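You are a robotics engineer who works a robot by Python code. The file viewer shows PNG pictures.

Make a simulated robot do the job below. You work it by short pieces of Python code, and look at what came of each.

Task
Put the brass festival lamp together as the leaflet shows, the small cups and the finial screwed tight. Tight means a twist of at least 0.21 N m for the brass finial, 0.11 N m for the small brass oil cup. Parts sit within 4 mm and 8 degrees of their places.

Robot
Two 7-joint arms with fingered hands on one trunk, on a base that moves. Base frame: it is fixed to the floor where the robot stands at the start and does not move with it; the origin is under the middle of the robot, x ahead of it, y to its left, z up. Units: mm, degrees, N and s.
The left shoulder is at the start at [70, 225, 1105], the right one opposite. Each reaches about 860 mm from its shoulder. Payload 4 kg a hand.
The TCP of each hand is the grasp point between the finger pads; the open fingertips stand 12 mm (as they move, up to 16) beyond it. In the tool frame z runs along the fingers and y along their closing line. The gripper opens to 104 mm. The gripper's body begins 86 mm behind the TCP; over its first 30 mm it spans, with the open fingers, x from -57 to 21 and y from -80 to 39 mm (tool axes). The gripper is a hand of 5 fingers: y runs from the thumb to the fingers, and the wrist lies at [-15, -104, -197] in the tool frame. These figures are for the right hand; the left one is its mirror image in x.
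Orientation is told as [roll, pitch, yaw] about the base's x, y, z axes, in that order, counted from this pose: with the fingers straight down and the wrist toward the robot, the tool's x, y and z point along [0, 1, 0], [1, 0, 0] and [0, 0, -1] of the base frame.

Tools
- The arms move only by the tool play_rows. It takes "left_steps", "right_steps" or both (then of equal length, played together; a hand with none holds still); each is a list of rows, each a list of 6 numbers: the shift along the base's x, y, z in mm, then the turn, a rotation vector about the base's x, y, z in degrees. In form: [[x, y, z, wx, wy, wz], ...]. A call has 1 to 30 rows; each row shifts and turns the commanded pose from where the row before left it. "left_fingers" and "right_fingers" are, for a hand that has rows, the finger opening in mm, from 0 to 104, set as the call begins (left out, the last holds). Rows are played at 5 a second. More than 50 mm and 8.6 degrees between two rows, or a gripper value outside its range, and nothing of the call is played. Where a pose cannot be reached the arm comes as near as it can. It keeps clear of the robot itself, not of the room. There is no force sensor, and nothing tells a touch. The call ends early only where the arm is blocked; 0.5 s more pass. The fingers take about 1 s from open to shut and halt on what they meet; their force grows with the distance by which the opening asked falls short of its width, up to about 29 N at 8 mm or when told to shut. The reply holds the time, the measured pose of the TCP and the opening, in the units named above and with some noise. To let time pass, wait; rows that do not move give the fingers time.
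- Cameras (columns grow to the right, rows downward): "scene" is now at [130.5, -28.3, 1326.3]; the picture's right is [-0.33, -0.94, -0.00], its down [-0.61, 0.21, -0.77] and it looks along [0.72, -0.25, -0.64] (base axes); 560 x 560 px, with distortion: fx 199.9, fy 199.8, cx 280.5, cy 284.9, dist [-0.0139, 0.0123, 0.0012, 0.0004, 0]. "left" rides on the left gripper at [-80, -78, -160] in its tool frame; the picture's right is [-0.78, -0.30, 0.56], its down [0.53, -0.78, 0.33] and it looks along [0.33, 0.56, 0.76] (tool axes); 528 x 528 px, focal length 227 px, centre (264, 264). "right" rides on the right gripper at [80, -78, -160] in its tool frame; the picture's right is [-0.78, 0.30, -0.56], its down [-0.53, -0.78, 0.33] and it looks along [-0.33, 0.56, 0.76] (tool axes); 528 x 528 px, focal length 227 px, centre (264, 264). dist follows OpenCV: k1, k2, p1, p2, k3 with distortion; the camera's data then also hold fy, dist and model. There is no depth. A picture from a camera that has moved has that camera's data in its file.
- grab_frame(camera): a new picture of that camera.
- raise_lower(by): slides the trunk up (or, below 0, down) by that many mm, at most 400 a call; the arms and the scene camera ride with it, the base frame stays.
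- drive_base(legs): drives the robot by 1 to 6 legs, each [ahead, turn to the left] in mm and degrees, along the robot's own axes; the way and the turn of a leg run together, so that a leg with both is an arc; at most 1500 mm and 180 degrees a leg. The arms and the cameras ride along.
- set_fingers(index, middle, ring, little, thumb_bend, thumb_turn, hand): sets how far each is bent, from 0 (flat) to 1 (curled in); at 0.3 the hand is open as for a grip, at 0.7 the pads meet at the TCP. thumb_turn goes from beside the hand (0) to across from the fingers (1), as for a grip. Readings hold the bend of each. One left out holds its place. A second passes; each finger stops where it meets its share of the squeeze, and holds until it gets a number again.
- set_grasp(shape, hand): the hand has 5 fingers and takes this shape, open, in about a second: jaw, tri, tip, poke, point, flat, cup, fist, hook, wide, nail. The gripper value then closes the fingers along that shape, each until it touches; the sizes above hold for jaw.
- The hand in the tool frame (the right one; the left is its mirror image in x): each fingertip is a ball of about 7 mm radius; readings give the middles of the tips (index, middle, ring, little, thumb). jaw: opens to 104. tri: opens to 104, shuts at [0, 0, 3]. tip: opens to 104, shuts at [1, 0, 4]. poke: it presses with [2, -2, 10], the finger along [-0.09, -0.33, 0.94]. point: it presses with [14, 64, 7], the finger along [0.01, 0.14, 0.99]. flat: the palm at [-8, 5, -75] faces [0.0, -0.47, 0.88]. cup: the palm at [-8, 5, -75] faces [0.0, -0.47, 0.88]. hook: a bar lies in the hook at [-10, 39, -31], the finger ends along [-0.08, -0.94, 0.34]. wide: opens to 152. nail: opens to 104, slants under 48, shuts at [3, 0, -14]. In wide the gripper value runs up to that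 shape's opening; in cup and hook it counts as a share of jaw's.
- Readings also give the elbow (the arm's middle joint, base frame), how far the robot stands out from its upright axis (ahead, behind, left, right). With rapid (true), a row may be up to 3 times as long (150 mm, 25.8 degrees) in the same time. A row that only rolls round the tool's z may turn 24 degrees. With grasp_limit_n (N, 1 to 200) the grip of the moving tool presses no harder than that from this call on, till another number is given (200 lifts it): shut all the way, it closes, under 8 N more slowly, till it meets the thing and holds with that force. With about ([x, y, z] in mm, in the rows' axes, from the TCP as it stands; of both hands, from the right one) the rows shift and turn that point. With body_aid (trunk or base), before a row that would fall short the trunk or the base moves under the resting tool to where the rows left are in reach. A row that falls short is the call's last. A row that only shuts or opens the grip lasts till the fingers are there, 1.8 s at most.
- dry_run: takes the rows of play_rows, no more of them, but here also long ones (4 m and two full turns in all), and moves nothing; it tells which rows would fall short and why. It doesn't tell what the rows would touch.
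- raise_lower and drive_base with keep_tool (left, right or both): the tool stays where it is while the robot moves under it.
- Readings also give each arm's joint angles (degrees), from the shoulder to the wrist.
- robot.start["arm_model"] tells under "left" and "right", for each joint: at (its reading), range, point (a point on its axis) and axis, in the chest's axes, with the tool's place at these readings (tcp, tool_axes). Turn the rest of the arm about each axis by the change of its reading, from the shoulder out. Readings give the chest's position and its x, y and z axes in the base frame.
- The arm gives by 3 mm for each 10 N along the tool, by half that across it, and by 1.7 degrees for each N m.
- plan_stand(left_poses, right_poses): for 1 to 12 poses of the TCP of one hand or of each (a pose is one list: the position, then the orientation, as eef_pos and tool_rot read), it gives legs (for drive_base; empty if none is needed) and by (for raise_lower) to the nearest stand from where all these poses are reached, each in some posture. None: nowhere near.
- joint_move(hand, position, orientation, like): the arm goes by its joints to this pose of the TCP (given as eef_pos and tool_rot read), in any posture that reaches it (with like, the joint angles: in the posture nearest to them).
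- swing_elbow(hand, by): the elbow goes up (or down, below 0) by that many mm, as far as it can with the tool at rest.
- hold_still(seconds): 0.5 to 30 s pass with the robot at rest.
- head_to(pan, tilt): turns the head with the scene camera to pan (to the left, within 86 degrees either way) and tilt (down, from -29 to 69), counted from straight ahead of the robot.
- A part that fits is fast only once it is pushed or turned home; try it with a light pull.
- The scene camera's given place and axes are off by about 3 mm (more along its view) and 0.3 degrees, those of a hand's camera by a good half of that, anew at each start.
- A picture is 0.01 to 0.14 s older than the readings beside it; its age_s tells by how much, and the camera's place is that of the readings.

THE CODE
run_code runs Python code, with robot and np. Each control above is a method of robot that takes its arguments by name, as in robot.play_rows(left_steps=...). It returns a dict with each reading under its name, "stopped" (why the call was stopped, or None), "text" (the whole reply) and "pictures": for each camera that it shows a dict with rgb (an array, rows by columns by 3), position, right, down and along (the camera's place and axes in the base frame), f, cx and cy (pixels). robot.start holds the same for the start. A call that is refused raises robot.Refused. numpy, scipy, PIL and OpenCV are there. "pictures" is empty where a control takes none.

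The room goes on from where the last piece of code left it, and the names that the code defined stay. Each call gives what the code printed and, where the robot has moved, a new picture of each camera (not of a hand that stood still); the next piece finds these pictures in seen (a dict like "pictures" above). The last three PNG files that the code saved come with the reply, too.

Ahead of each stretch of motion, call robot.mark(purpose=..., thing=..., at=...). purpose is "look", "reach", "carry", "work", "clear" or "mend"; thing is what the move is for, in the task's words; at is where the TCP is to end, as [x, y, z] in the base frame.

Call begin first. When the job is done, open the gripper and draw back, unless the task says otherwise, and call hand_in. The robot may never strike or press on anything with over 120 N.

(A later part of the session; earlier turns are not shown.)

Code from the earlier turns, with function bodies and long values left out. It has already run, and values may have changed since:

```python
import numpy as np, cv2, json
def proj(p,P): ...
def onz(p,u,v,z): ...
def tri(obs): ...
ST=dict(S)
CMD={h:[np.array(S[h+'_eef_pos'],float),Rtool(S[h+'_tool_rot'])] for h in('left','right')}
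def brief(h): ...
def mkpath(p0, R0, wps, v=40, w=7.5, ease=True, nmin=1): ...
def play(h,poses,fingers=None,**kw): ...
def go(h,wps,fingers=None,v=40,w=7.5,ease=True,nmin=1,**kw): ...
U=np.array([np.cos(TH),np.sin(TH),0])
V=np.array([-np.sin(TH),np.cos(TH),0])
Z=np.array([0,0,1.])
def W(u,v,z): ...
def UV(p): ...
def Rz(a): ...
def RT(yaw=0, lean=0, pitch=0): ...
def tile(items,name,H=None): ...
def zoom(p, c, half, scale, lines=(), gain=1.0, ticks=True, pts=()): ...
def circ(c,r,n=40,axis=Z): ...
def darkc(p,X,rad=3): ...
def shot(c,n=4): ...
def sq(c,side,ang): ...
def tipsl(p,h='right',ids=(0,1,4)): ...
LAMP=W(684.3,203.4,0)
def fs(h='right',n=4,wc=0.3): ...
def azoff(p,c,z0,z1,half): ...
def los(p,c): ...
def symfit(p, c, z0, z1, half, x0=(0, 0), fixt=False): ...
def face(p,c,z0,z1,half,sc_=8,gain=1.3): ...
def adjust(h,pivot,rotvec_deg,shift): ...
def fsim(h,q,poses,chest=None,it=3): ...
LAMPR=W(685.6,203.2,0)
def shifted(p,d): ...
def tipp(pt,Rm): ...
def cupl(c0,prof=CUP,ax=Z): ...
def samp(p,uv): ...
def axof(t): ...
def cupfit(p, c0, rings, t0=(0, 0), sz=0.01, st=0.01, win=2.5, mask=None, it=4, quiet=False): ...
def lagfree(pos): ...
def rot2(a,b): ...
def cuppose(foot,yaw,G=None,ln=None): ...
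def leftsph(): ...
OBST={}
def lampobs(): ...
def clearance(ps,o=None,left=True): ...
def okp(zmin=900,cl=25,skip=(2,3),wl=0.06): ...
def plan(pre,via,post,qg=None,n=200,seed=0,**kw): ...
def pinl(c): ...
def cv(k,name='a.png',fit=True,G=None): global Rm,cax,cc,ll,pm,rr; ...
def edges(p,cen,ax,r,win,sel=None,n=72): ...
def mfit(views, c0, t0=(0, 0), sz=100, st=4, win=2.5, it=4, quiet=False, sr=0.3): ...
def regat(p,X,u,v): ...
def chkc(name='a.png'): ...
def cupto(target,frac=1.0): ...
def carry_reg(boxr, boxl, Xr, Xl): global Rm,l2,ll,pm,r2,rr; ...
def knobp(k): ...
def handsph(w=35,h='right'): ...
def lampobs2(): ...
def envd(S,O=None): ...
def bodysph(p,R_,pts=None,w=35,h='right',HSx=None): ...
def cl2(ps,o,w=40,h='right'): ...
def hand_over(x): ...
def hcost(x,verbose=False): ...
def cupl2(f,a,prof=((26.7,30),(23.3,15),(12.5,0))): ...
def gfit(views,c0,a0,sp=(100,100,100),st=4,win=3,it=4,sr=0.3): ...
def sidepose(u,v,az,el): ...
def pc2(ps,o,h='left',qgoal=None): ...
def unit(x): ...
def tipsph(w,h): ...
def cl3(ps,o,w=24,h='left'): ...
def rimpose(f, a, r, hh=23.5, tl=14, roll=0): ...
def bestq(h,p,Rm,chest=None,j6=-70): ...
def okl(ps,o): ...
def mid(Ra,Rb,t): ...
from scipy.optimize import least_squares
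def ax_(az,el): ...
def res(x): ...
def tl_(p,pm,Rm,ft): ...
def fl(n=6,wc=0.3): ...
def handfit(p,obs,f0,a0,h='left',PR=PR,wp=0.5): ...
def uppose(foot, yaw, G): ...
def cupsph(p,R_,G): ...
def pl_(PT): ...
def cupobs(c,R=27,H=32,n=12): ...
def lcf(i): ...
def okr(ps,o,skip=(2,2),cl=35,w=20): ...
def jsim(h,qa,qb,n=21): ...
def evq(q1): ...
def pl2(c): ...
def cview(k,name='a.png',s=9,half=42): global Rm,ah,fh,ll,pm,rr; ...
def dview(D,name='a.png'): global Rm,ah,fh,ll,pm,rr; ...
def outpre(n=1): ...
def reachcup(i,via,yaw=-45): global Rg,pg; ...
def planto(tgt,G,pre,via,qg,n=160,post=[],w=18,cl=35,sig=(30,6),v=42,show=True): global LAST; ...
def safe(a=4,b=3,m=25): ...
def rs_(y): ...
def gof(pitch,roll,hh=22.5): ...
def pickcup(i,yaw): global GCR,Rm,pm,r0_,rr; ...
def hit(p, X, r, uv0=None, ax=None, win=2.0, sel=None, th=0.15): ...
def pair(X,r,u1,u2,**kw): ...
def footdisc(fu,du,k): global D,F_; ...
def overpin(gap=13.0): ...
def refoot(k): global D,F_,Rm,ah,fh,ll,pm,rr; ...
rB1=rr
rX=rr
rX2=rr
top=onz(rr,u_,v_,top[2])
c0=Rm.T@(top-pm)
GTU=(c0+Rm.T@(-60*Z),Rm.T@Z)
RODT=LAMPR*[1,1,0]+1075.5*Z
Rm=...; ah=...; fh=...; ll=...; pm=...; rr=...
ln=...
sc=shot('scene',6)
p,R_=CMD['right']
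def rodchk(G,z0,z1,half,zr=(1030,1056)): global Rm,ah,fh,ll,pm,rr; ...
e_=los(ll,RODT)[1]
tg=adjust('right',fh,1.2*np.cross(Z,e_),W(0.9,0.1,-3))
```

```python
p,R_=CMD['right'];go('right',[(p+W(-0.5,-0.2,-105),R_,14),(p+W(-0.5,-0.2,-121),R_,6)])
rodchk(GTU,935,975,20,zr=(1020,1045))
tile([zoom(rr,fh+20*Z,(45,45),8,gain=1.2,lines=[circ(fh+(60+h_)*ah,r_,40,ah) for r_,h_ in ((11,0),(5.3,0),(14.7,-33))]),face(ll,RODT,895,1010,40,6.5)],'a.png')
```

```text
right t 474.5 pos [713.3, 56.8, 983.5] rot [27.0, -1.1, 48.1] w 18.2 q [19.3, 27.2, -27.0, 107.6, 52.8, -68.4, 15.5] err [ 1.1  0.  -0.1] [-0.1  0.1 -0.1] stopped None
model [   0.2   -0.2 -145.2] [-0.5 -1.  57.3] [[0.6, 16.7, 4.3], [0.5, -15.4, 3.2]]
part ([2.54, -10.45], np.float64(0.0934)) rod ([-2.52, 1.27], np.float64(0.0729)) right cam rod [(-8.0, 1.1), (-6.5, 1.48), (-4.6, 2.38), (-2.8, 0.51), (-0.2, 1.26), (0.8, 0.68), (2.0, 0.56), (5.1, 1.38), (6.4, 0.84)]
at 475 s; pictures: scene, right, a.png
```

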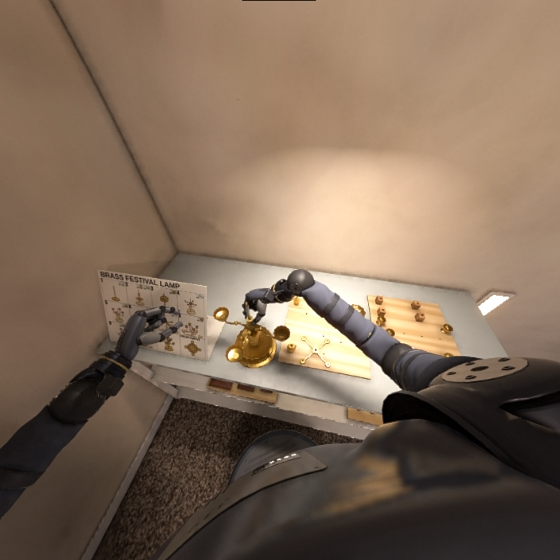

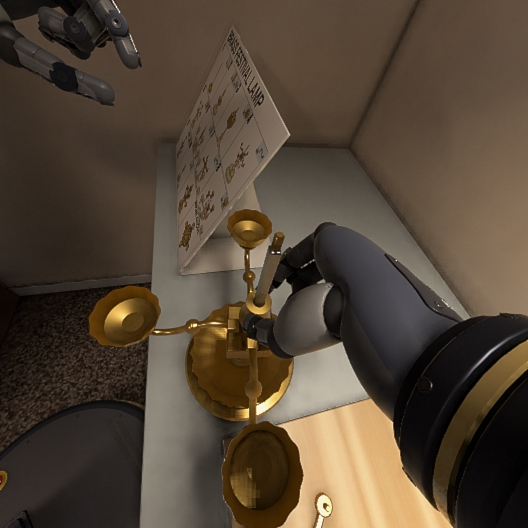

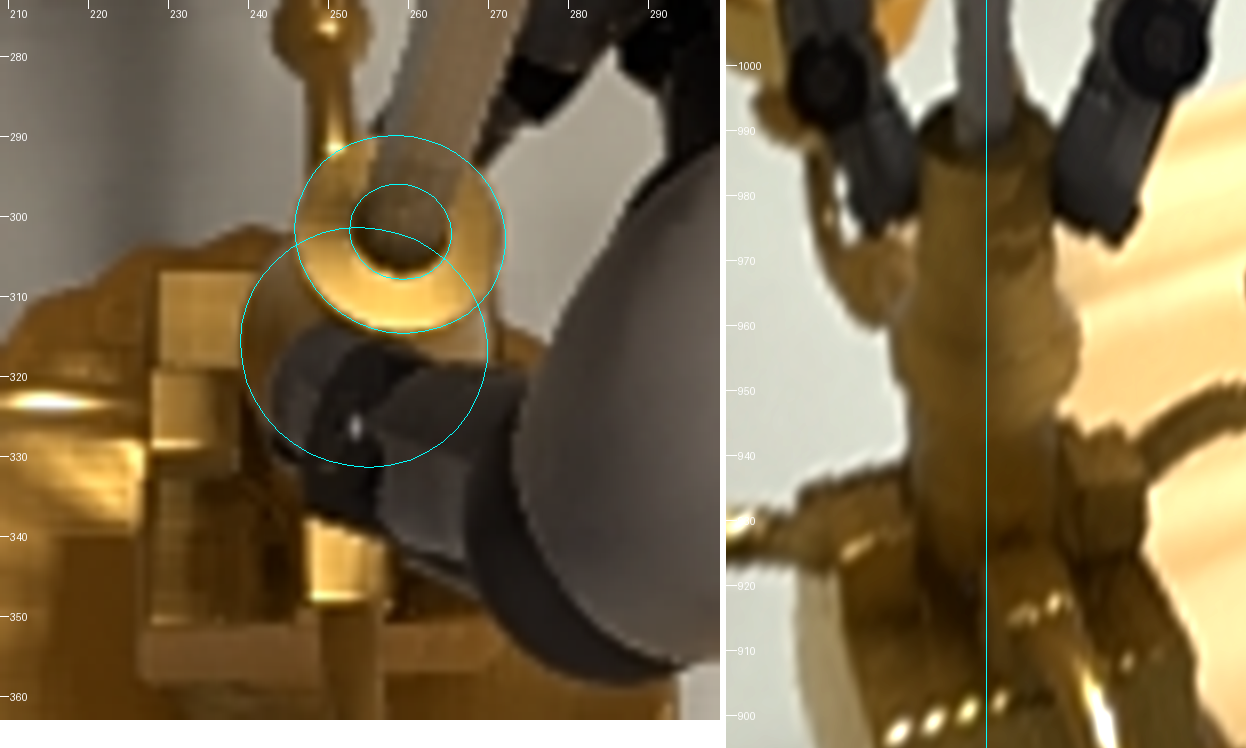

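```python
r0_=rr;p,R_=CMD['right'];robot.mark(purpose='work',thing='tube spacer',at=[float(v) for v in p-8*Z]);go('right',[(p-8*Z,R_,3)])
rr=fs('right',6);ll=shifted(shot('left',6),LAMPR-LAMP);pm,Rm=rr['tool'];fh,ah=pm+Rm@GTU[0],Rm@GTU[1];print(UV(fh),np.round(ST['right_fingertips'],1)[[0,4]].tolist())
tile([zoom(rr,fh+20*Z,(45,45),8,gain=1.2,lines=[circ(fh+(60+h_)*ah,r_,40,ah) for r_,h_ in ((11,0),(5.3,0),(14.7,-33))]),face(ll,RODT,895,1010,40,6.5,gain=1.9)],'a.png')
```

```text
right t 475.4 pos [711.9, 57.0, 976.5] rot [27.0, -1.1, 48.1] w 18.9 q [18.9, 27.1, -27.2, 106.8, 52.7, -67.5, 14.8] err [-0.3  0.2  0.9] [-0.1  0.1 -0.1] stopped None
[685.8 203.2 923.4] [[0.6, 16.7, 4.3], [0.5, -15.4, 3.2]]
at 475 s; pictures: scene, right, a.png
```

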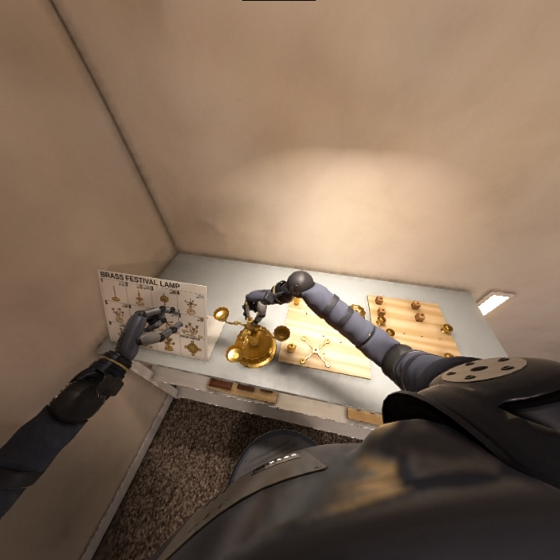

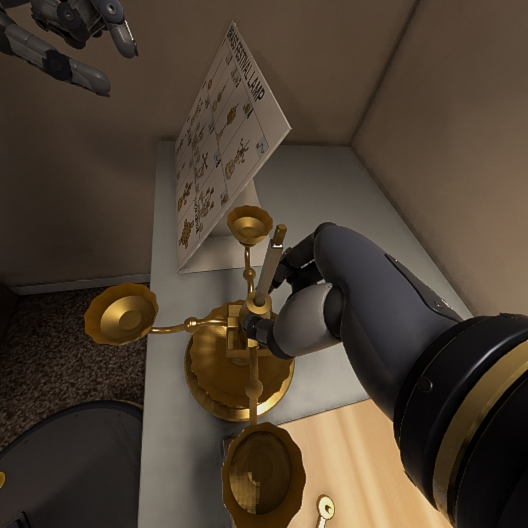

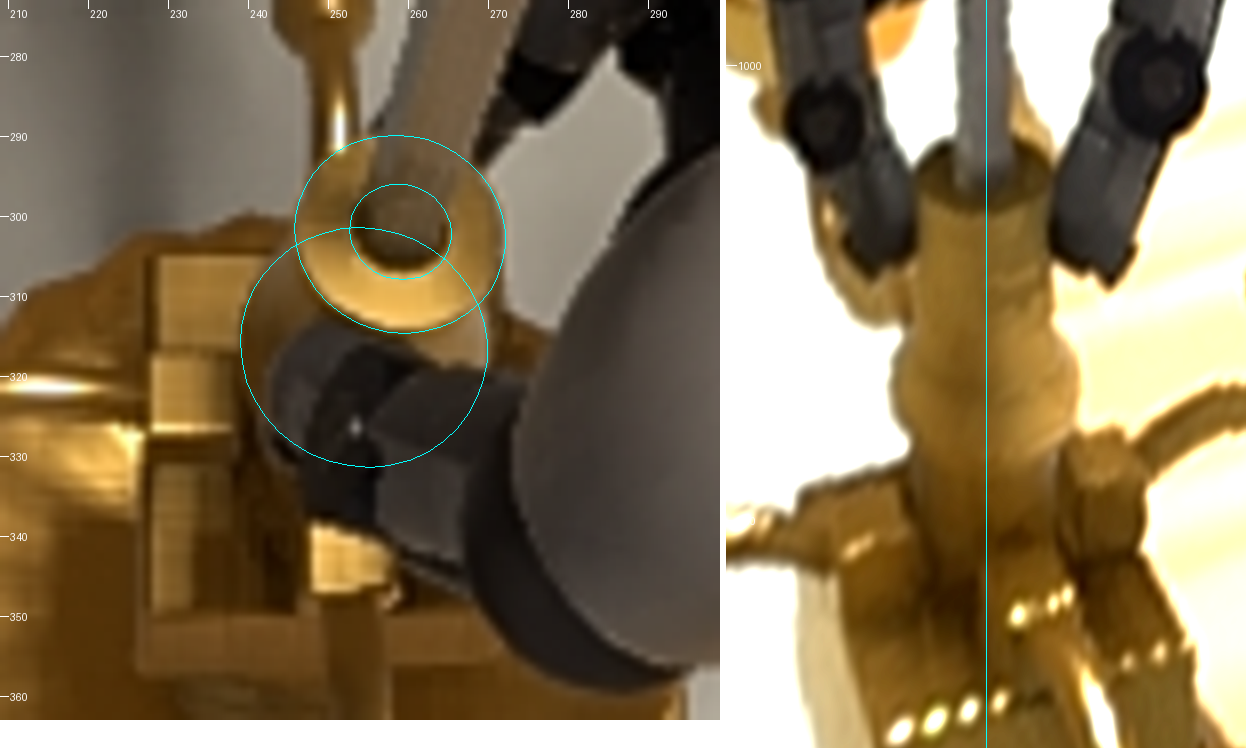

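```python
robot.mark(purpose='clear',thing='tube spacer',at=[float(v) for v in CMD['right'][0]-60*CMD['right'][1][:,2]])
play('right',[tuple(CMD['right'])],fingers=44);brief('right');ll=shifted(shot('left',6),LAMPR-LAMP)
tile([zoom(rX,(126,325),(85,75),6,gain=1.0),face(ll,RODT,895,1010,40,6.5,gain=1.6)],'a.png')
tile([zoom(rX,(131,317),(24,24),16,gain=1.0),zoom(rX2,(144,321),(24,24),16,gain=1.0)],'b.png')
tile([zoom(rB1,(216,430),(22,22),16,gain=1.1),zoom(rB1,(220,505),(22,22),16,gain=1.2)],'c.png')
```

```text
right t 477.1 pos [711.8, 57.2, 976.1] rot [27.0, -1.1, 48.1] w 44.6 q [18.8, 27.1, -27.2, 106.9, 52.7, -67.5, 14.8] err [-0.4  0.4  0.5] [-0.1  0.1 -0.1] stopped None
at 477 s; pictures: scene, right, a.png, b.png, c.png
```

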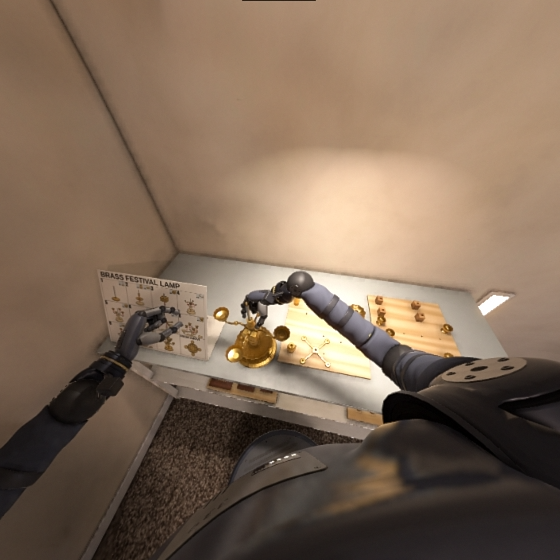

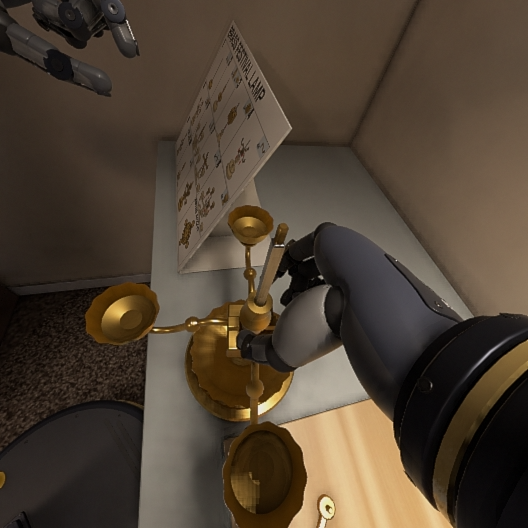

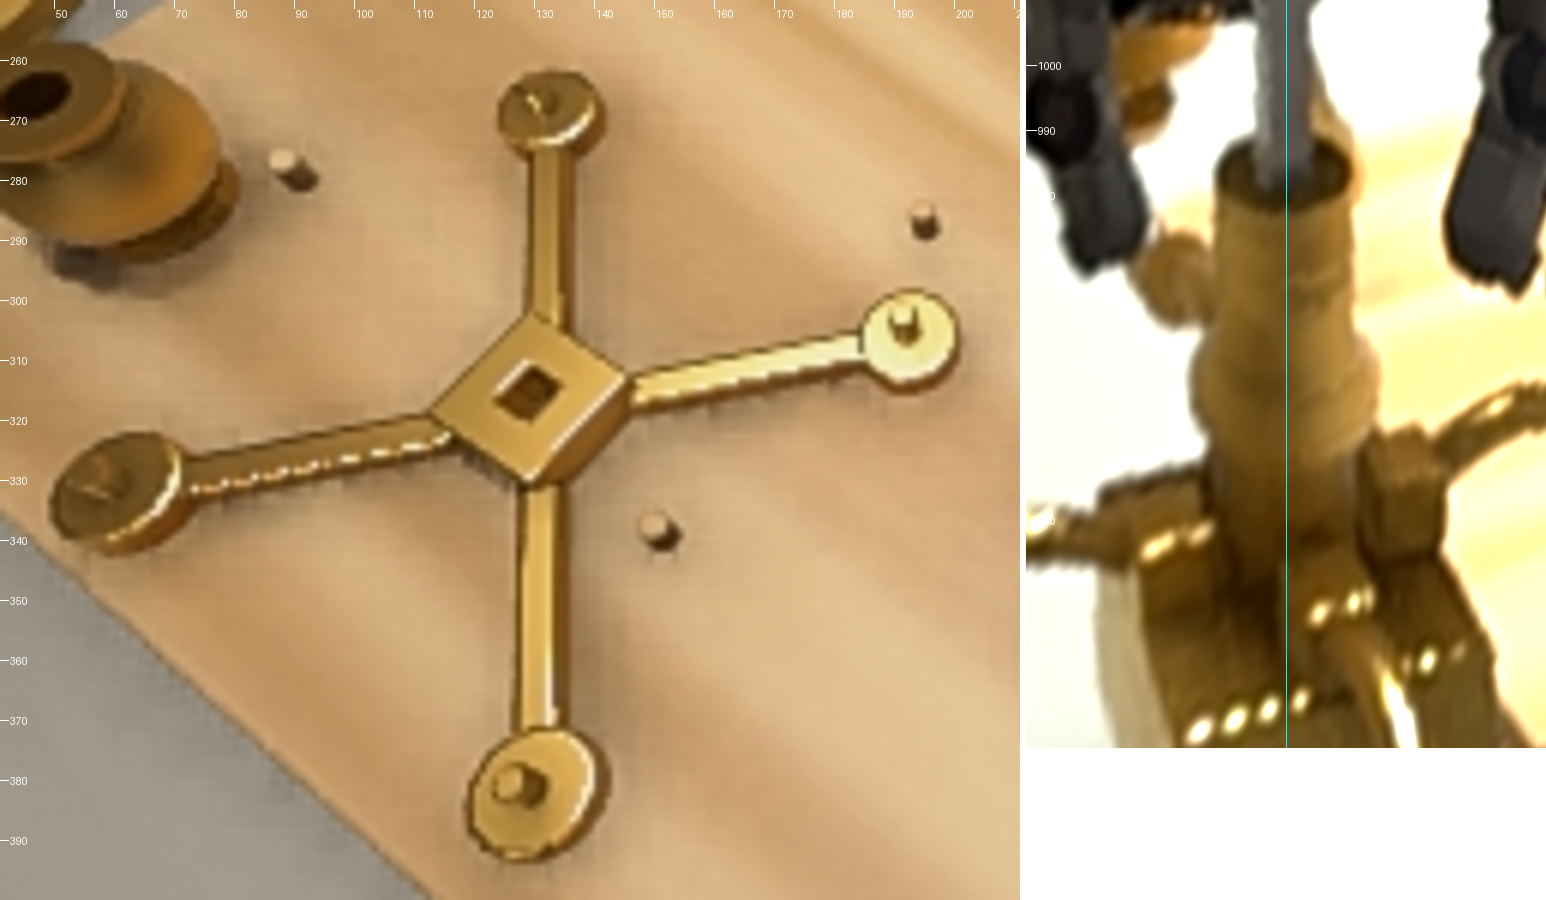

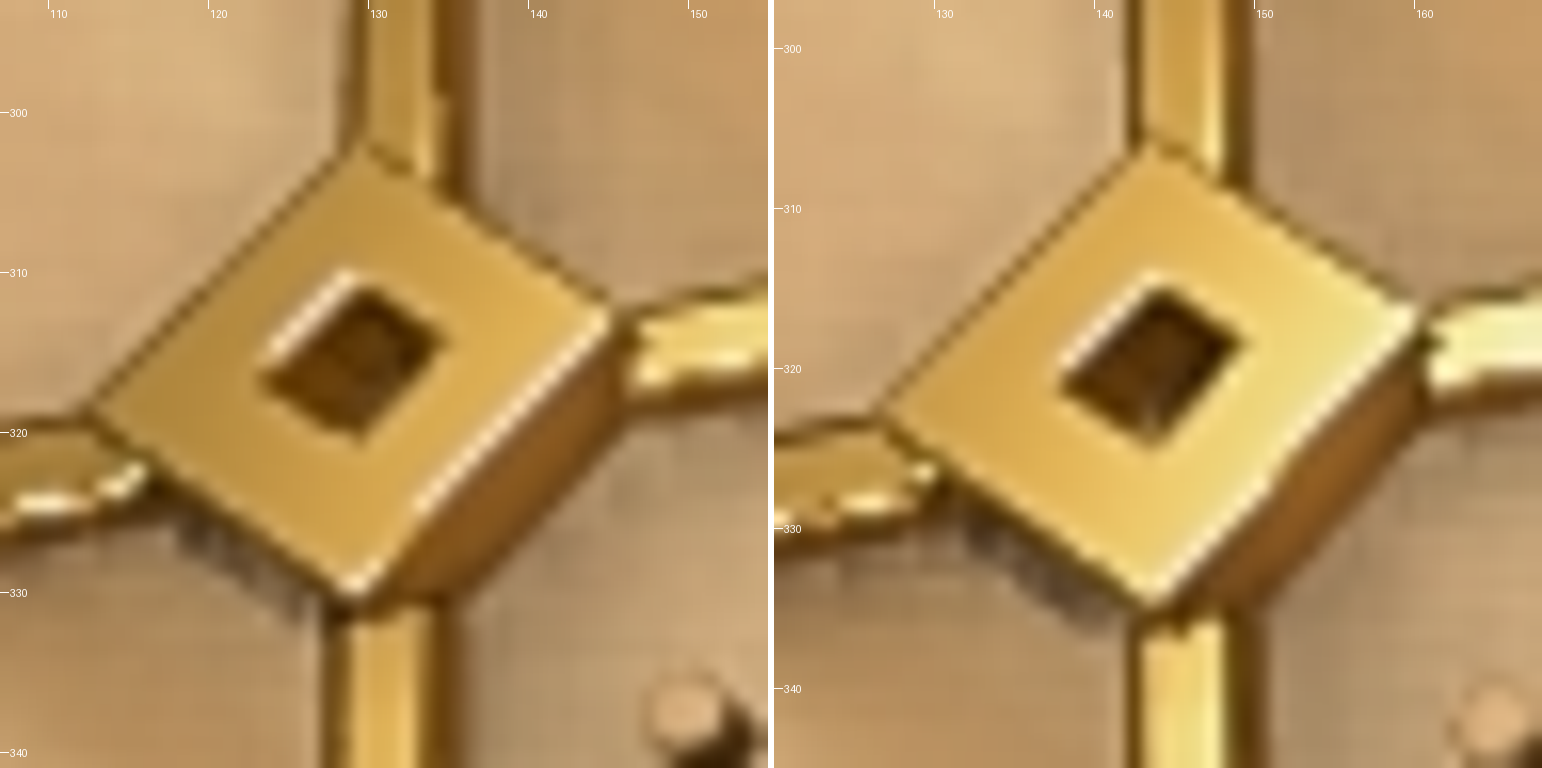

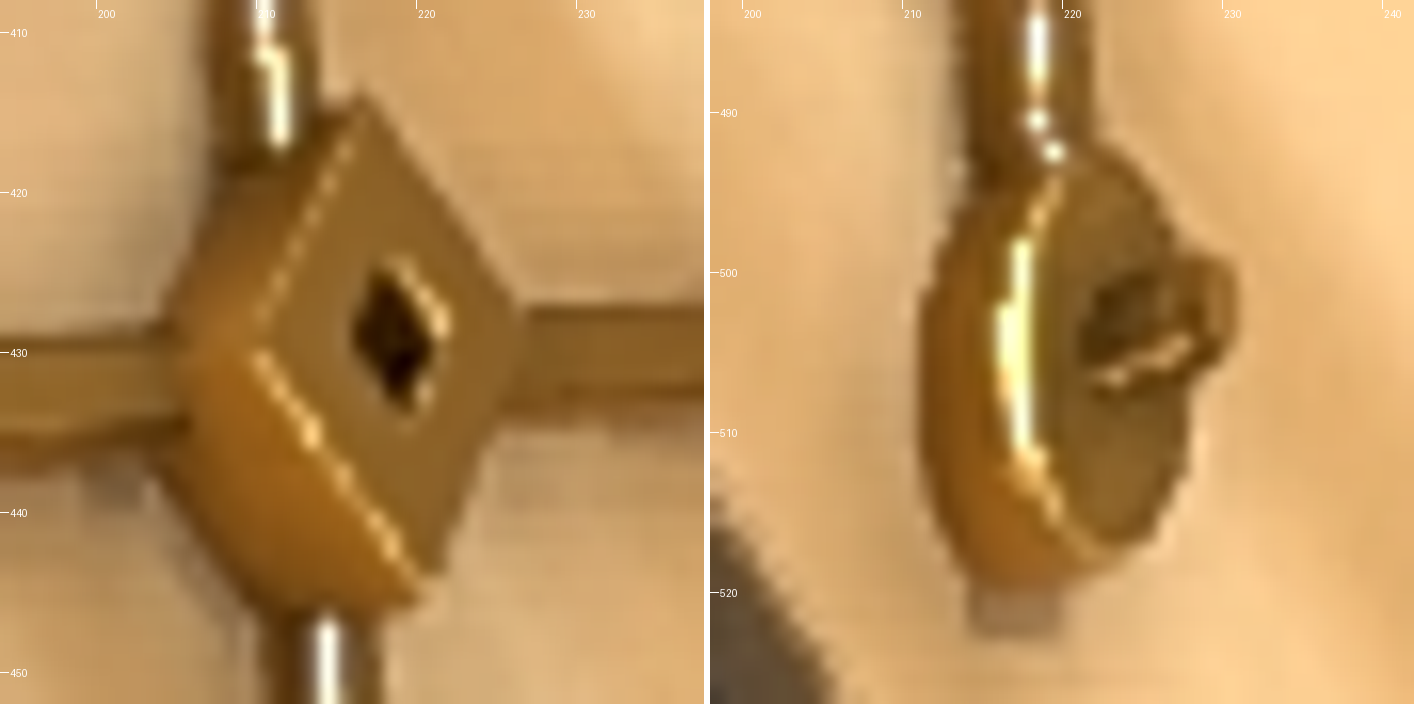

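```python
cs_=[((129.5,301.7),(143.7,305.3),(216.7,413.7)),((146,312.7),(161,316.8),(227,428)),((129,331.3),(143.5,335.2),(220.7,445)),((112,318.7),(126.3,322.8),(210,430))]
Cn=[]
for a,b,c in cs_:
    X_,e=tri([(rX,*a),(rX2,*b),(rB1,*c)]);Cn.append(X_);print(UV(X_),e)
Cn=np.array(Cn);print('centre',UV(Cn.mean(0)),'side',np.linalg.norm(Cn-np.roll(Cn,1,0),axis=1))
Pd=[]
for a,c in(((132.7,267.7),(208.3,377)),((192.8,306),(244.5,429)),((130,381.7),(222.7,505)),((60,331),(171.5,433.5))):
    X_,e=tri([(rX,*a),(rB1,*c)]);Pd.append(X_);print('pad',UV(X_),e)
Pd=np.array(Pd);c_=Pd.mean(0);print(UV(c_),np.linalg.norm((Pd-c_)[:,:2],axis=1),[np.degrees(np.arctan2(*UV(x_-c_)[1::-1])).round(1) for x_ in Pd])
for a,c in(((129.5,265.5),(213,374)),((191.7,302.5),(250,426.5)),((126,380.5),(228.7,502.3))):
    X_,e=tri([(rX,*a),(rB1,*c)]);print('stud',UV(X_),e)
print('peg',UV(tri([(rX,150,337.5),(rB1,228.5,456)])[0]),UV(tri([(rX,195,285.5),(rB1,244,408.5)])[0]))
print('bottom edge',UV(tri([(rX,146,318),(rX2,161,322)])[0]))
```

```text
[718.3 -18.1 803.6] [[0.6, 0.1], [-0.7, -0.2], [0.0, 0.1]]
[719.8 -41.8 803.2] [[0.7, -0.1], [-0.8, -0.5], [-0.1, 0.6]]
[695.8 -43.3 804. ] [[0.3, -0.6], [-0.4, -0.0], [-0.1, 0.8]]
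[694.7 -20.1 804.8] [[0.6, 0.2], [-0.7, 0.1], [0.1, -0.3]]
centre [707.2 -30.9 803.9] side [23.7 23.8 24.  23.3]
pad [751.4  19.3 796.6] [[0.0, 0.5], [0.2, -0.5]]
pad [756.6 -74.2 795.4] [[-0.0, 0.2], [0.0, -0.2]]
pad [662.9 -79.9 797.9] [[-0.0, -0.0], [0.0, 0.0]]
pad [657.2  14.1 798.4] [[-0.0, 0.0], [-0.0, -0.0]]
[707.  -30.2 797.1] [66.5 66.3 66.5 66.6] [np.float64(48.1), np.float64(-41.6), np.float64(-131.6), np.float64(138.4)]
stud [750.2  19.2 805.7] [[-0.1, -0.4], [-0.1, 0.4]]
stud [756.6 -74.1 805.7] [[0.0, 0.3], [0.0, -0.3]]
stud [662.6 -79.2 806.8] [[-0.0, -0.0], [0.0, 0.0]]
peg [702.9 -63.3 798.5] [778.4 -58.5 797.1]
bottom edge [713.4 -55.4 822.6]
at 477 s; pictures: none, as the robot has not moved
```

```python
XC=W(707.1,-30.6,803.9)
OBST['tube']=[np.r_[LAMPR*[1,1,0]+z_*Z,r_] for z_,r_ in((935,11),(950,15),(965,11),(975,11))]
Rg=RT(3.3,19);pg=tipp(XC-4.3*Z,Rg)[0];ph_=pg-45*Rg[:,2]
p,R_=CMD['right']
ps=planto((ph_,Rg),None,[(p-30*R_[:,2],R_,15),(p-55*R_[:,2]-8*R_[:,0],R_,25)],[(W(745,110,1030),mid(R_,Rg,.3)),(W(725,0,930),mid(R_,Rg,.8))],bestq('right',ph_,Rg)[0],w=44,cl=35)
if safe(3,2,m=18):
    robot.mark(purpose='reach',thing='cross',at=[float(v) for v in pg])
    play('right',ps);brief('right');rr=fs('right',6)
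    def crossl(c,ang,R_=np.eye(3)):
        f=lambda P:c+(np.array(P)-c)@R_.T
        L_=[f(sq(c,23.7,ang)),f(sq(c,8,ang))]
        for a in(45,135,225,315):
            d=Rz(ang+a-11.8)@np.array([66.5,0,0]);L_+=[f(circ(c+d-7*Z,9,24)),f(circ(c+d+2.2*Z,2.5,12))]
        return L_
    tile([zoom(rr,XC,(85,85),5,gain=1.0,lines=crossl(XC,3.3)+tipsl(rr,ids=(0,4))),zoom(rr,XC,(28,28),14,gain=1.0,lines=crossl(XC,3.3))],'a.png')
```

```text
cost 182.2 rows 14
[688. 199. 982.] [27. -1. 48.] [ 19.  28. -27. 107.  54. -68.  15.] [ 593. -213. 1059.] 0.1
[ 705.  189. 1011.] [27. -1. 48.] [ 22.  30. -24. 108.  57. -71.  15.] [ 608. -215. 1070.] 0.0
[ 744.  148. 1022.] [20.  3. 39.] [ 23.  34. -23. 111.  51. -77.  24.] [ 622. -235. 1086.] 0.0
[ 750.  106. 1004.] [15.  3. 24.] [ 15.  37. -21. 120.  37. -79.  39.] [ 598. -267. 1081.] 0.0
[750.  66. 982.] [11.  2.  8.] [  7.  37. -20. 125.  20. -82.  53.] [ 566. -289. 1071.] 0.0
[733.  16. 924.] [14.  1. -0.] [-11.  39. -14. 126.  11. -69.  61.] [ 504. -339. 1075.] 0.0
[713. -34. 861.] [18.  0. -7.] [-26.  37.  -8. 121.   4. -51.  67.] [ 440. -371. 1086.] 0.0
[708. -47. 845.] [19.  0. -9.] [-29.  36.  -7. 119.   2. -47.  69.] [ 424. -374. 1088.] 0.0
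[[ 10.  16.  23.  40.  47.  43.  41.  34.  35.  40.  57.  71.  42.  23.]
 [146. 158. 173. 191. 207. 210. 208. 202. 197. 188. 186. 192. 204. 207.]]
safe
right t 480.6 pos [683.1, -191.1, 844.1] rot [19.1, -0.1, -8.7] w 44.7 q [-29.9, 33.5, -5.6, 118.8, 2.1, -47.0, 66.4] err [-0.3 -0.1 -0.7] [ 0.1 -0.1 -0.2] stopped None
at 481 s; pictures: scene, right, a.png
```

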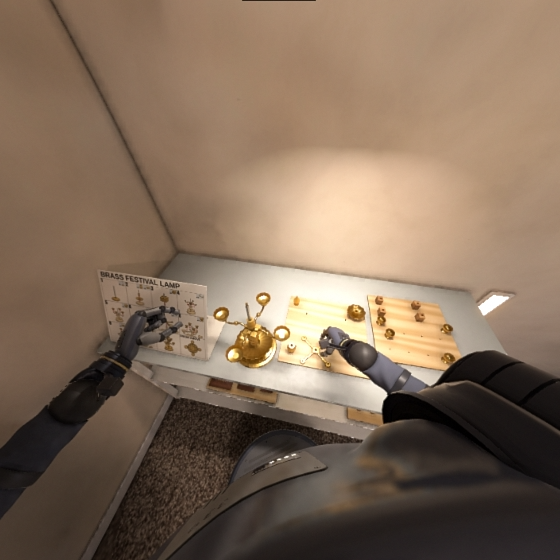

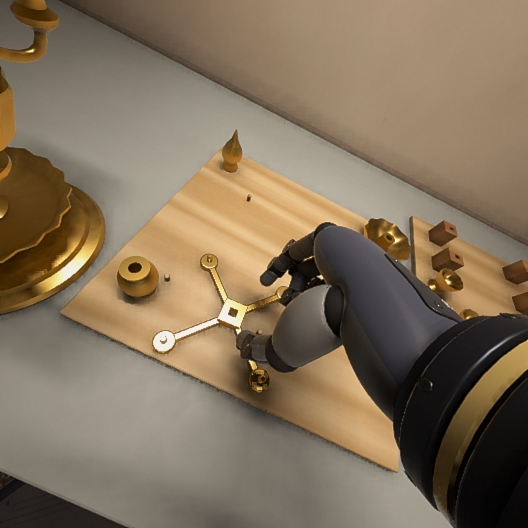

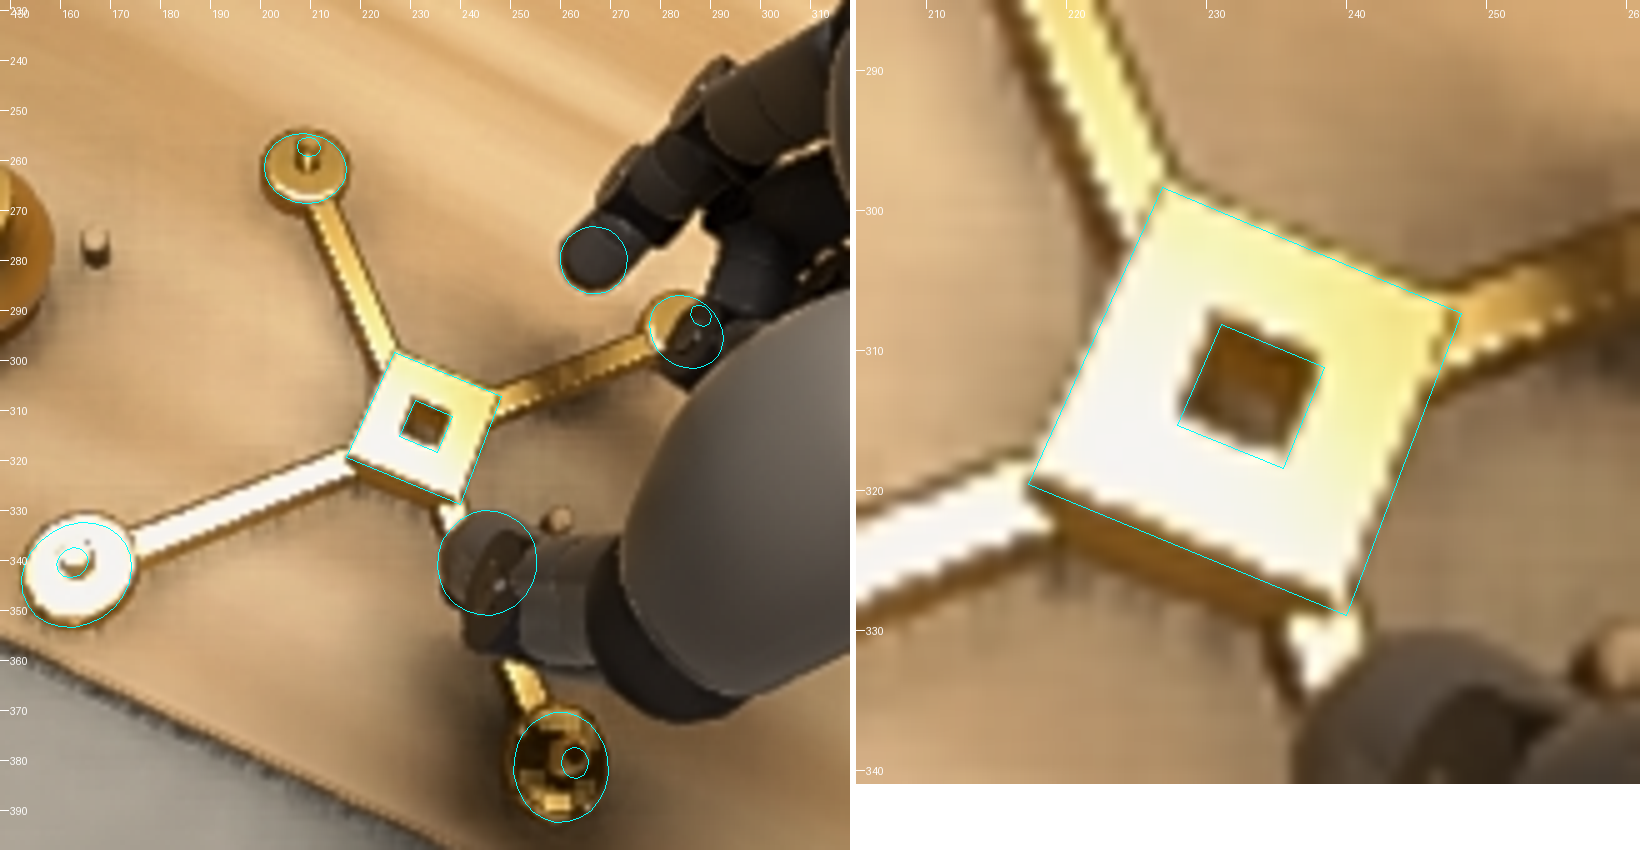

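```python
rY=rr;XC=onz(rr,*darkc(rr,XC,5.5),803.9);print(UV(XC));pg=tipp(XC-4.3*Z+W(0,0.6,0),Rg)[0]
go('right',[(pg-12*Rg[:,2],Rg,20),(pg,Rg,7)],fingers=38,v=20);r1_=fs('right',4);print(np.round(ST['right_fingertips'],1)[[0,4]].tolist())
play('right',[tuple(CMD['right'])],fingers=0,grasp_limit_n=14);brief('right');r0_=fs('right',4);print(np.round(ST['right_fingertips'],1)[[0,4]].tolist())
robot.mark(purpose='carry',thing='cross',at=[float(v) for v in pg+18*Z])
go('right',[(pg+18*Z,Rg)],v=6);rr=fs('right',6);pm,Rm=rr['tool'];print(np.round(ST['right_fingertips'],1)[[0,4]].tolist())
c0=r0_['tool'][1].T@(XC-r0_['tool'][0]);top=pm+Rm@c0
tile([zoom(r0_,XC,(100,100),4,gain=1.0,lines=crossl(XC,3.3)),zoom(rr,top,(100,100),4,gain=1.0,lines=crossl(top,3.3))],'a.png')
```

```text
Traceback (most recent call last):
  File "code364", line 1, in <module>
    rY=rr;XC=onz(rr,*darkc(rr,XC,5.5),803.9);print(UV(XC));pg=tipp(XC-4.3*Z+W(0,0.6,0),Rg)[0]
                     ~~~~~^^^^^^^^^^^
  File "code23", line 11, in darkc
    m=np.hypot(xs+.5-u,ys+.5-v)<=rad+.5;w=g[ys,xs];ref=np.percentile(w[m],70);w=np.clip(ref-w-0.15*(ref-w[m].min()),0,None)*m
                                          ~^^^^^^^
IndexError: arrays used as indices must be of integer (or boolean) type
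at 481 s; pictures: none, as the robot has not moved
```

```python
rY=rr;XC=onz(rr,233.1,312.4,803.9);print(UV(XC));pg=tipp(XC-4.3*Z+W(0,0.6,0),Rg)[0]
go('right',[(pg-12*Rg[:,2],Rg,20),(pg,Rg,7)],fingers=38,v=20);r1_=fs('right',4);print(np.round(ST['right_fingertips'],1)[[0,4]].tolist())
play('right',[tuple(CMD['right'])],fingers=0,grasp_limit_n=14);brief('right');r0_=fs('right',4);print(np.round(ST['right_fingertips'],1)[[0,4]].tolist())
robot.mark(purpose='carry',thing='cross',at=[float(v) for v in pg+18*Z])
go('right',[(pg+18*Z,Rg)],v=6);rr=fs('right',6);pm,Rm=rr['tool'];print(np.round(ST['right_fingertips'],1)[[0,4]].tolist())
c0=r0_['tool'][1].T@(XC-r0_['tool'][0]);top=pm+Rm@c0
tile([zoom(r0_,XC,(100,100),4,gain=1.0,lines=crossl(XC,3.3)),zoom(rr,top,(100,100),4,gain=1.0,lines=crossl(top,3.3))],'a.png')
```

```text
[707.8 -30.1 803.9]
right t 481.9 pos [686.2, -174.7, 803.1] rot [19.1, -0.1, -8.7] w 39.2 q [-25.8, 28.4, -9.1, 110.4, -2.0, -42.6, 65.4] err [-0.4  0.8  0.9] [ 0.1 -0.1 -0.2] stopped None
[[-0.4, 25.7, 3.7], [-0.2, -26.7, 3.0]]
right t 483.6 pos [686.1, -174.4, 803.2] rot [19.1, -0.1, -8.7] w 21.0 q [-25.8, 28.4, -9.1, 110.4, -2.0, -42.6, 65.4] err [-0.5  1.1  1. ] [ 0.1 -0.1 -0.2] stopped None
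[[0.1, 16.5, 3.1], [-0.3, -17.9, 3.1]]
right t 484.7 pos [685.2, -175.2, 821.2] rot [19.1, -0.1, -8.7] w 20.4 q [-26.6, 29.5, -8.3, 114.1, -0.7, -45.5, 65.2] err [-1.4  0.3  1. ] [ 0.1 -0.1 -0.2] stopped None
[[0.1, 16.5, 3.1], [-0.3, -17.9, 3.1]]
at 485 s; pictures: scene, right, a.png
```

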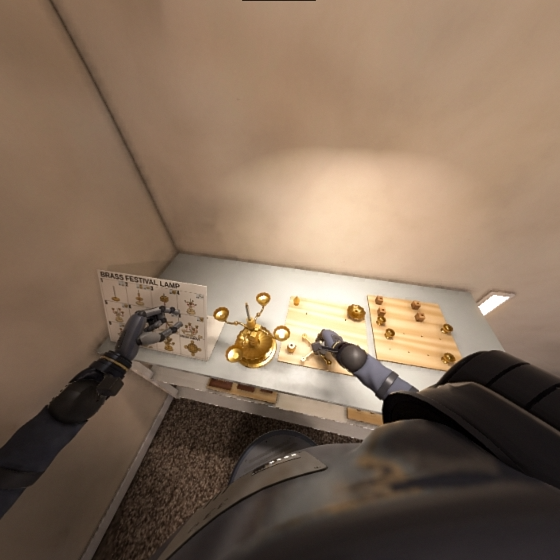

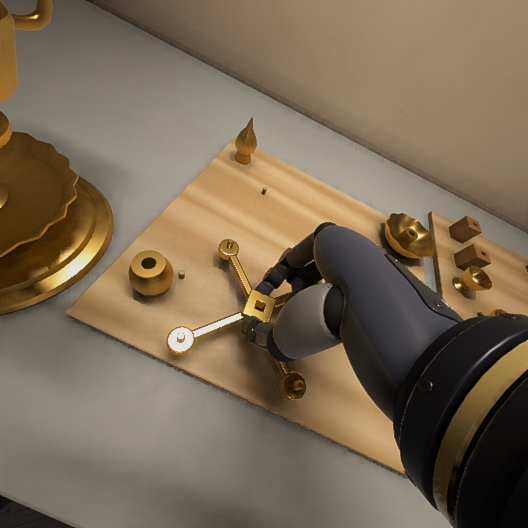

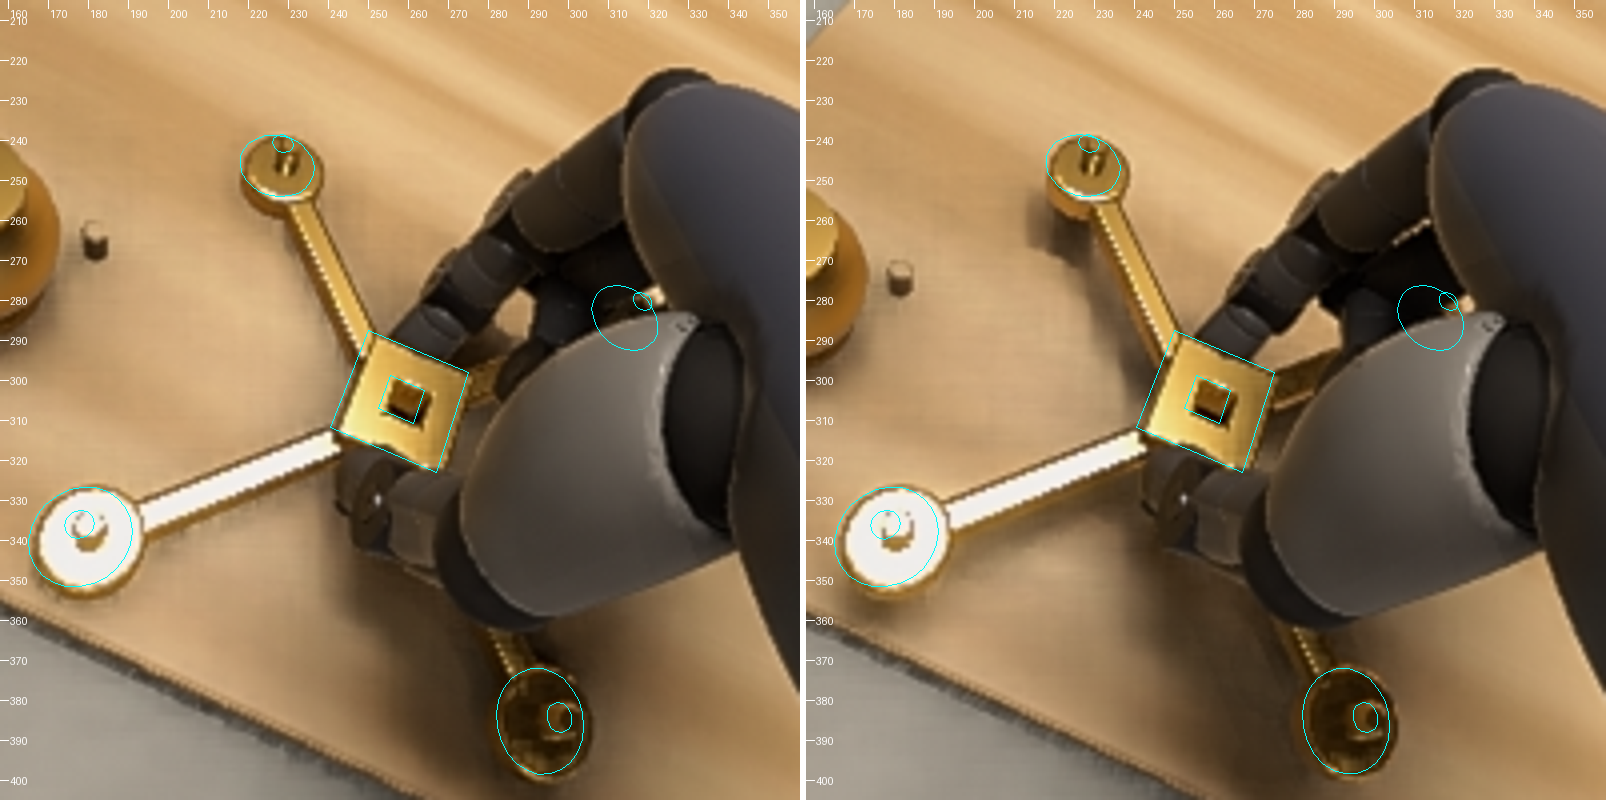

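```python
def xpts(c,ang,R_=np.eye(3)):return [c]+[c+R_@(Rz(ang+a-11.8)@np.array([66.5,0,0])-7*Z) for a in(45,135,225,315)]
def xfit(views,c0_,ang0,sz=0.5,st=2):
    # views: (pic,{index:(u,v)}); index 0 hole, 1..4 pads
    def f(y):
        R_=rot2(Z,unit(Z+np.radians(y[4])*U+np.radians(y[5])*V));P=xpts(c0_+y[:3],ang0+y[3],R_)
        return np.r_[np.concatenate([proj(p,P[i])-np.array(q) for p,o in views for i,q in o.items()]),y[2]/sz*.4,y[4:]/st*.4]
    o=least_squares(f,np.zeros(6));y=o.x;print('xfit',UV(c0_+y[:3]),'ang',round(ang0+y[3],2),'tilt',y[4:].round(1),'res',o.fun[:-3].round(1))
    return c0_+y[:3],ang0+y[3],rot2(Z,unit(Z+np.radians(y[4])*U+np.radians(y[5])*V))
def padhits(p,c,ang,ids,R_=np.eye(3),uv={},**kw):
    P=xpts(c,ang,R_);return {i:hit(p,P[i],9.3,uv.get(i),**kw) for i in ids}
oh=padhits(rr,top,3.3,(1,2,3),uv={1:(229,246.8),2:(180.5,338.8),3:(293.5,385.5)},win=1.5);oh[0]=(259.7,305.3);print(oh)
xc,xa,xR=xfit([(rr,oh)],top,3.3)
GX=(Rm.T@(xc-pm),Rm.T@xR@Rz(xa-11.8));print(GX[0])
def xpose(c,ang):
    R_=Rz(ang-11.8)@GX[1].T;return (c-R_@GX[0],R_)
tile([zoom(rr,top,(100,100),4,gain=1.0,lines=crossl(xc,xa,xR)),zoom(rr,top,(22,22),18,gain=1.0,lines=crossl(xc,xa,xR))],'a.png')
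tgt=xpose(RODT+(13.5+9)*Z,81.8)
p,R_=CMD['right']
ps=planto(tgt,None,[],[xpose(W(715,-20,900),15),xpose(W(715,50,1040),50)],bestq('right',*tgt)[0],post=[xpose(RODT+W(5,-30,40),77)],v=32,sig=(25,2),w=22)
O=lampobs2();dd=[]
for p,R_ in ps:
    c=p+R_@GX[0];Rr=R_@GX[1];S_=np.array([np.r_[c+Rr@Rz(a)@np.array([r_,0,-7]),10] for a in(45,135,225,315) for r_ in(20,35,50,66)]);dd.append(envd(S_,np.array([q for q in O if np.linalg.norm((q[:3]-XC)[:2])>85 or q[2]>812]))[0].min())
print(np.round(dd))
```

```text
{1: array([229.3, 247.1]), 2: array([181.1, 339.4]), 3: array([295.1, 385.6]), 0: (259.7, 305.3)}
xfit [707.7 -32.5 822.2] ang 3.23 tilt [0. 0.] res [-0.1 -0.2 -0.4  0.1 -0.1 -0.1  0.7  0.1]
[-0.4  0.3 -1.3]
cost 107.9 rows 16
[710. -20. 830.] [20. -1. -6.] [-25.  31.  -9. 115.   2. -45.  64.] [ 423. -351. 1069.] 0.0
[719.  26. 868.] [23. -4.  5.] [-19.  38. -15. 116.  10. -41.  58.] [ 470. -356. 1078.] 0.0
[733.  44. 913.] [23. -5. 20.] [ -8.  52. -22. 117.  30. -39.  49.] [ 550. -373. 1125.] 0.0
[748.  54. 959.] [22. -4. 36.] [ 10.  63. -34. 115.  59. -38.  28.] [ 613. -371. 1180.] 0.1
[ 751.   73. 1003.] [21. -2. 48.] [ 24.  63. -38. 112.  76. -47.  11.] [ 642. -350. 1190.] 0.0
[ 728.  110. 1045.] [20. -2. 54.] [ 33.  57. -40. 115.  76. -58.  13.] [ 663. -315. 1181.] 0.0
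[ 705.  148. 1086.] [19. -1. 61.] [ 42.  50. -42. 115.  77. -68.  15.] [ 686. -269. 1178.] 0.0
[ 687.  190. 1104.] [19. -0. 68.] [ 49.  41. -46. 110.  78. -73.  12.] [ 703. -214. 1175.] 0.0
[ 685.  203. 1097.] [19. -0. 70.] [ 50.  39. -47. 108.  77. -73.  10.] [ 703. -200. 1171.] 0.0
[[ 11.  29.  39.  52.  52.  50.  50.  58.  57.  60.  72.  50.  35.  29.  20.  17.]
 [185. 182. 177. 180. 193. 207. 223. 241. 247. 251. 256. 253. 247. 244. 225. 211.]]
[28. 21. 25. 40. 25. 20. 10. 20. 28. 42. 22. -0.  1. 18. 15. 14.]
at 485 s; pictures: a.png
```

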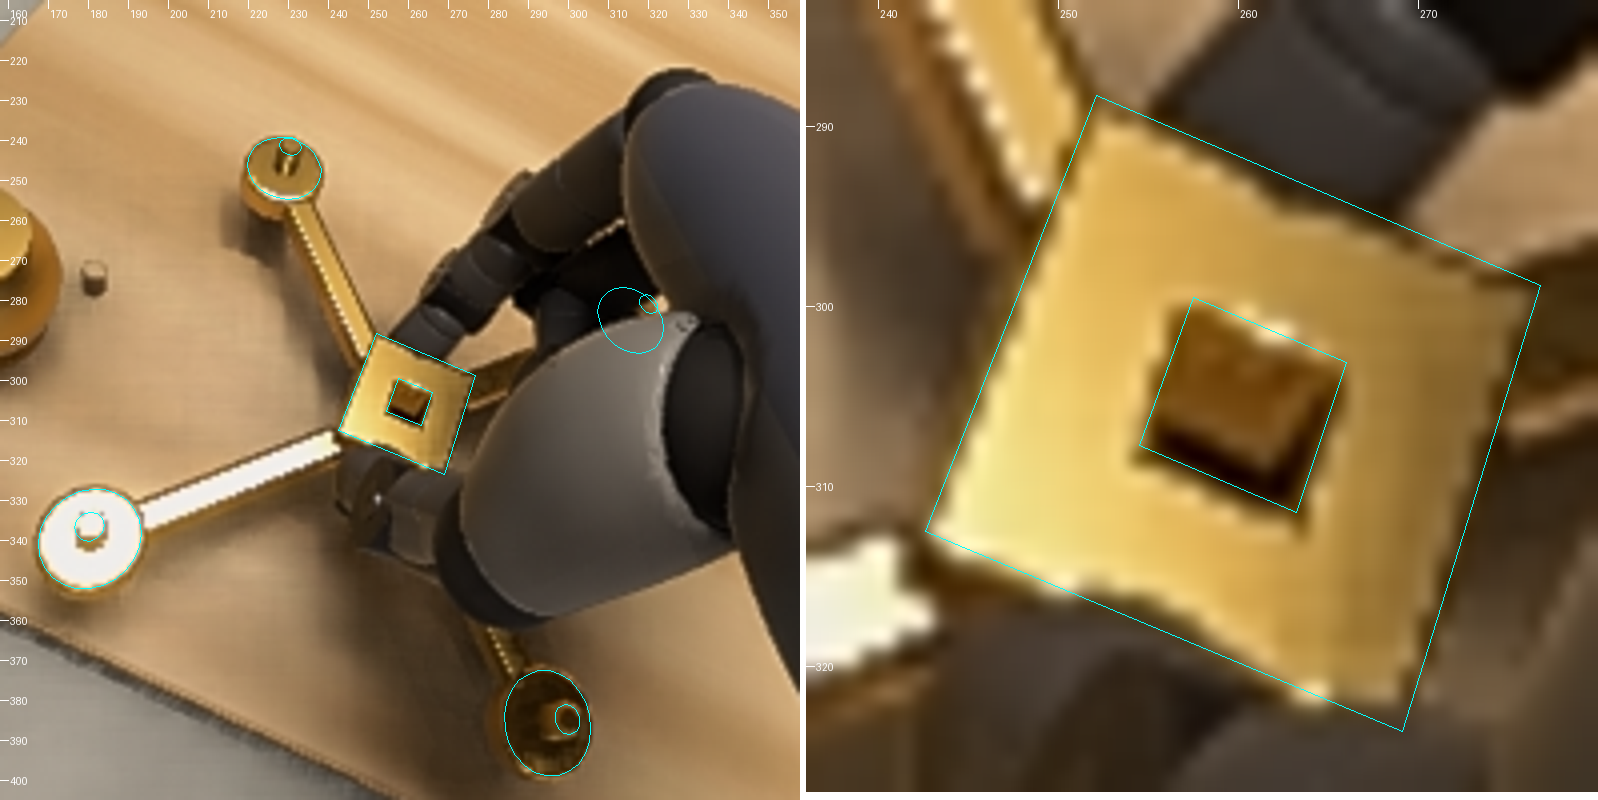

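```python
def xclear(ps):
    O=lampobs2();O=np.array([q for q in O if np.linalg.norm((q[:3]-XC)[:2])>85 or q[2]>812]);dd=[]
    for p,R_ in ps:
        c=p+R_@GX[0];Rr=R_@GX[1];S_=np.array([np.r_[c+Rr@Rz(a)@np.array([r_,0,-7]),10] for a in(45,135,225,315) for r_ in(20,35,50,66)]);dd.append(envd(S_,O)[0].min())
    return np.round(dd)
wps=[xpose(W(715,-32,880),12),xpose(W(725,-20,1000),38),xpose(W(720,40,1090),55),xpose(W(700,130,1122),70),xpose(RODT+W(0,-10,38),80),tgt]
ps=mkpath(*CMD['right'],wps,30,7);o=fsim('right',ST['right_joint angles'],ps);print(len(ps),[x_[0].round() for x_ in o[::3]],o[-1][0].round(),max(x_[2] for x_ in o));print(cl3(ps,o,22,'right')[:2]);dd=xclear(ps);print(dd)
oz=fsim('right',o[-1][0],mkpath(*tgt,[xpose(RODT*[1,1,0]+997*Z,81.8)],15,5));print(oz[-1][0].round())
if dd[:-2].min()>=18 and max(x_[2] for x_ in o)<1:
    robot.mark(purpose='carry',thing='cross',at=[float(v) for v in tgt[0]])
    play('right',ps);brief('right');rr=fs('right',6);ll=shifted(shot('left',6),LAMPR-LAMP);pm,Rm=rr['tool'];xc=pm+Rm@GX[0];xR=Rm@GX[1]@Rz(-70);print(UV(xc-RODT),np.round(ST['right_fingertips'],1)[[0,4]].tolist())
    ln=crossl(xc,81.8,xR)+[(circ(RODT,2.5),1),(sq(RODT-14*Z,7,-8.2),1)]
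    tile([zoom(rr,xc,(100,100),4,gain=1.2,lines=ln),zoom(ll,xc-10*Z,(85,50),6,gain=1.3,lines=ln)],'a.png')
```

```text
17 [array([-27.,  33.,  -8., 116.,   3., -46.,  64.]), array([-25.,  53.,  -6., 126.,  25., -47.,  57.]), array([-20.,  76.,  -4., 129.,  54., -40.,  44.]), array([ 12.,  70., -18., 129.,  73., -57.,  28.]), array([ 35.,  52., -30., 122.,  75., -74.,  21.]), array([ 46.,  36., -39., 110.,  75., -79.,  11.])] [ 46.  35. -40. 108.  74. -78.   9.] 0.2026080279113909
[[ 16.  42.  71.  99.  95.  93.  94.  94. 102. 117. 120.  97.  76.  55.  35.  26.  17.]
 [193. 210. 225. 243. 262. 282. 298. 305. 312. 320. 317. 306. 288. 269. 245. 222. 208.]]
[38. 52. 69. 72. 55. 49. 52. 61. 79. 91. 69. 47. 34. 32. 27. 21. 14.]
[ 36.  34. -44. 102.  69. -68.  -0.]
right t 488.6 pos [713.1, 59.3, 1098.1] rot [19.4, -0.2, 70.1] w 20.4 q [45.9, 34.8, -40.3, 107.0, 74.9, -78.1, 8.4] err [1.2 0.6 1.2] [0.2 0.4 0.1] stopped None
[ 0.8  0.  23.3] [[0.1, 16.5, 3.1], [-0.3, -17.9, 3.1]]
at 489 s; pictures: scene, right, a.png
```

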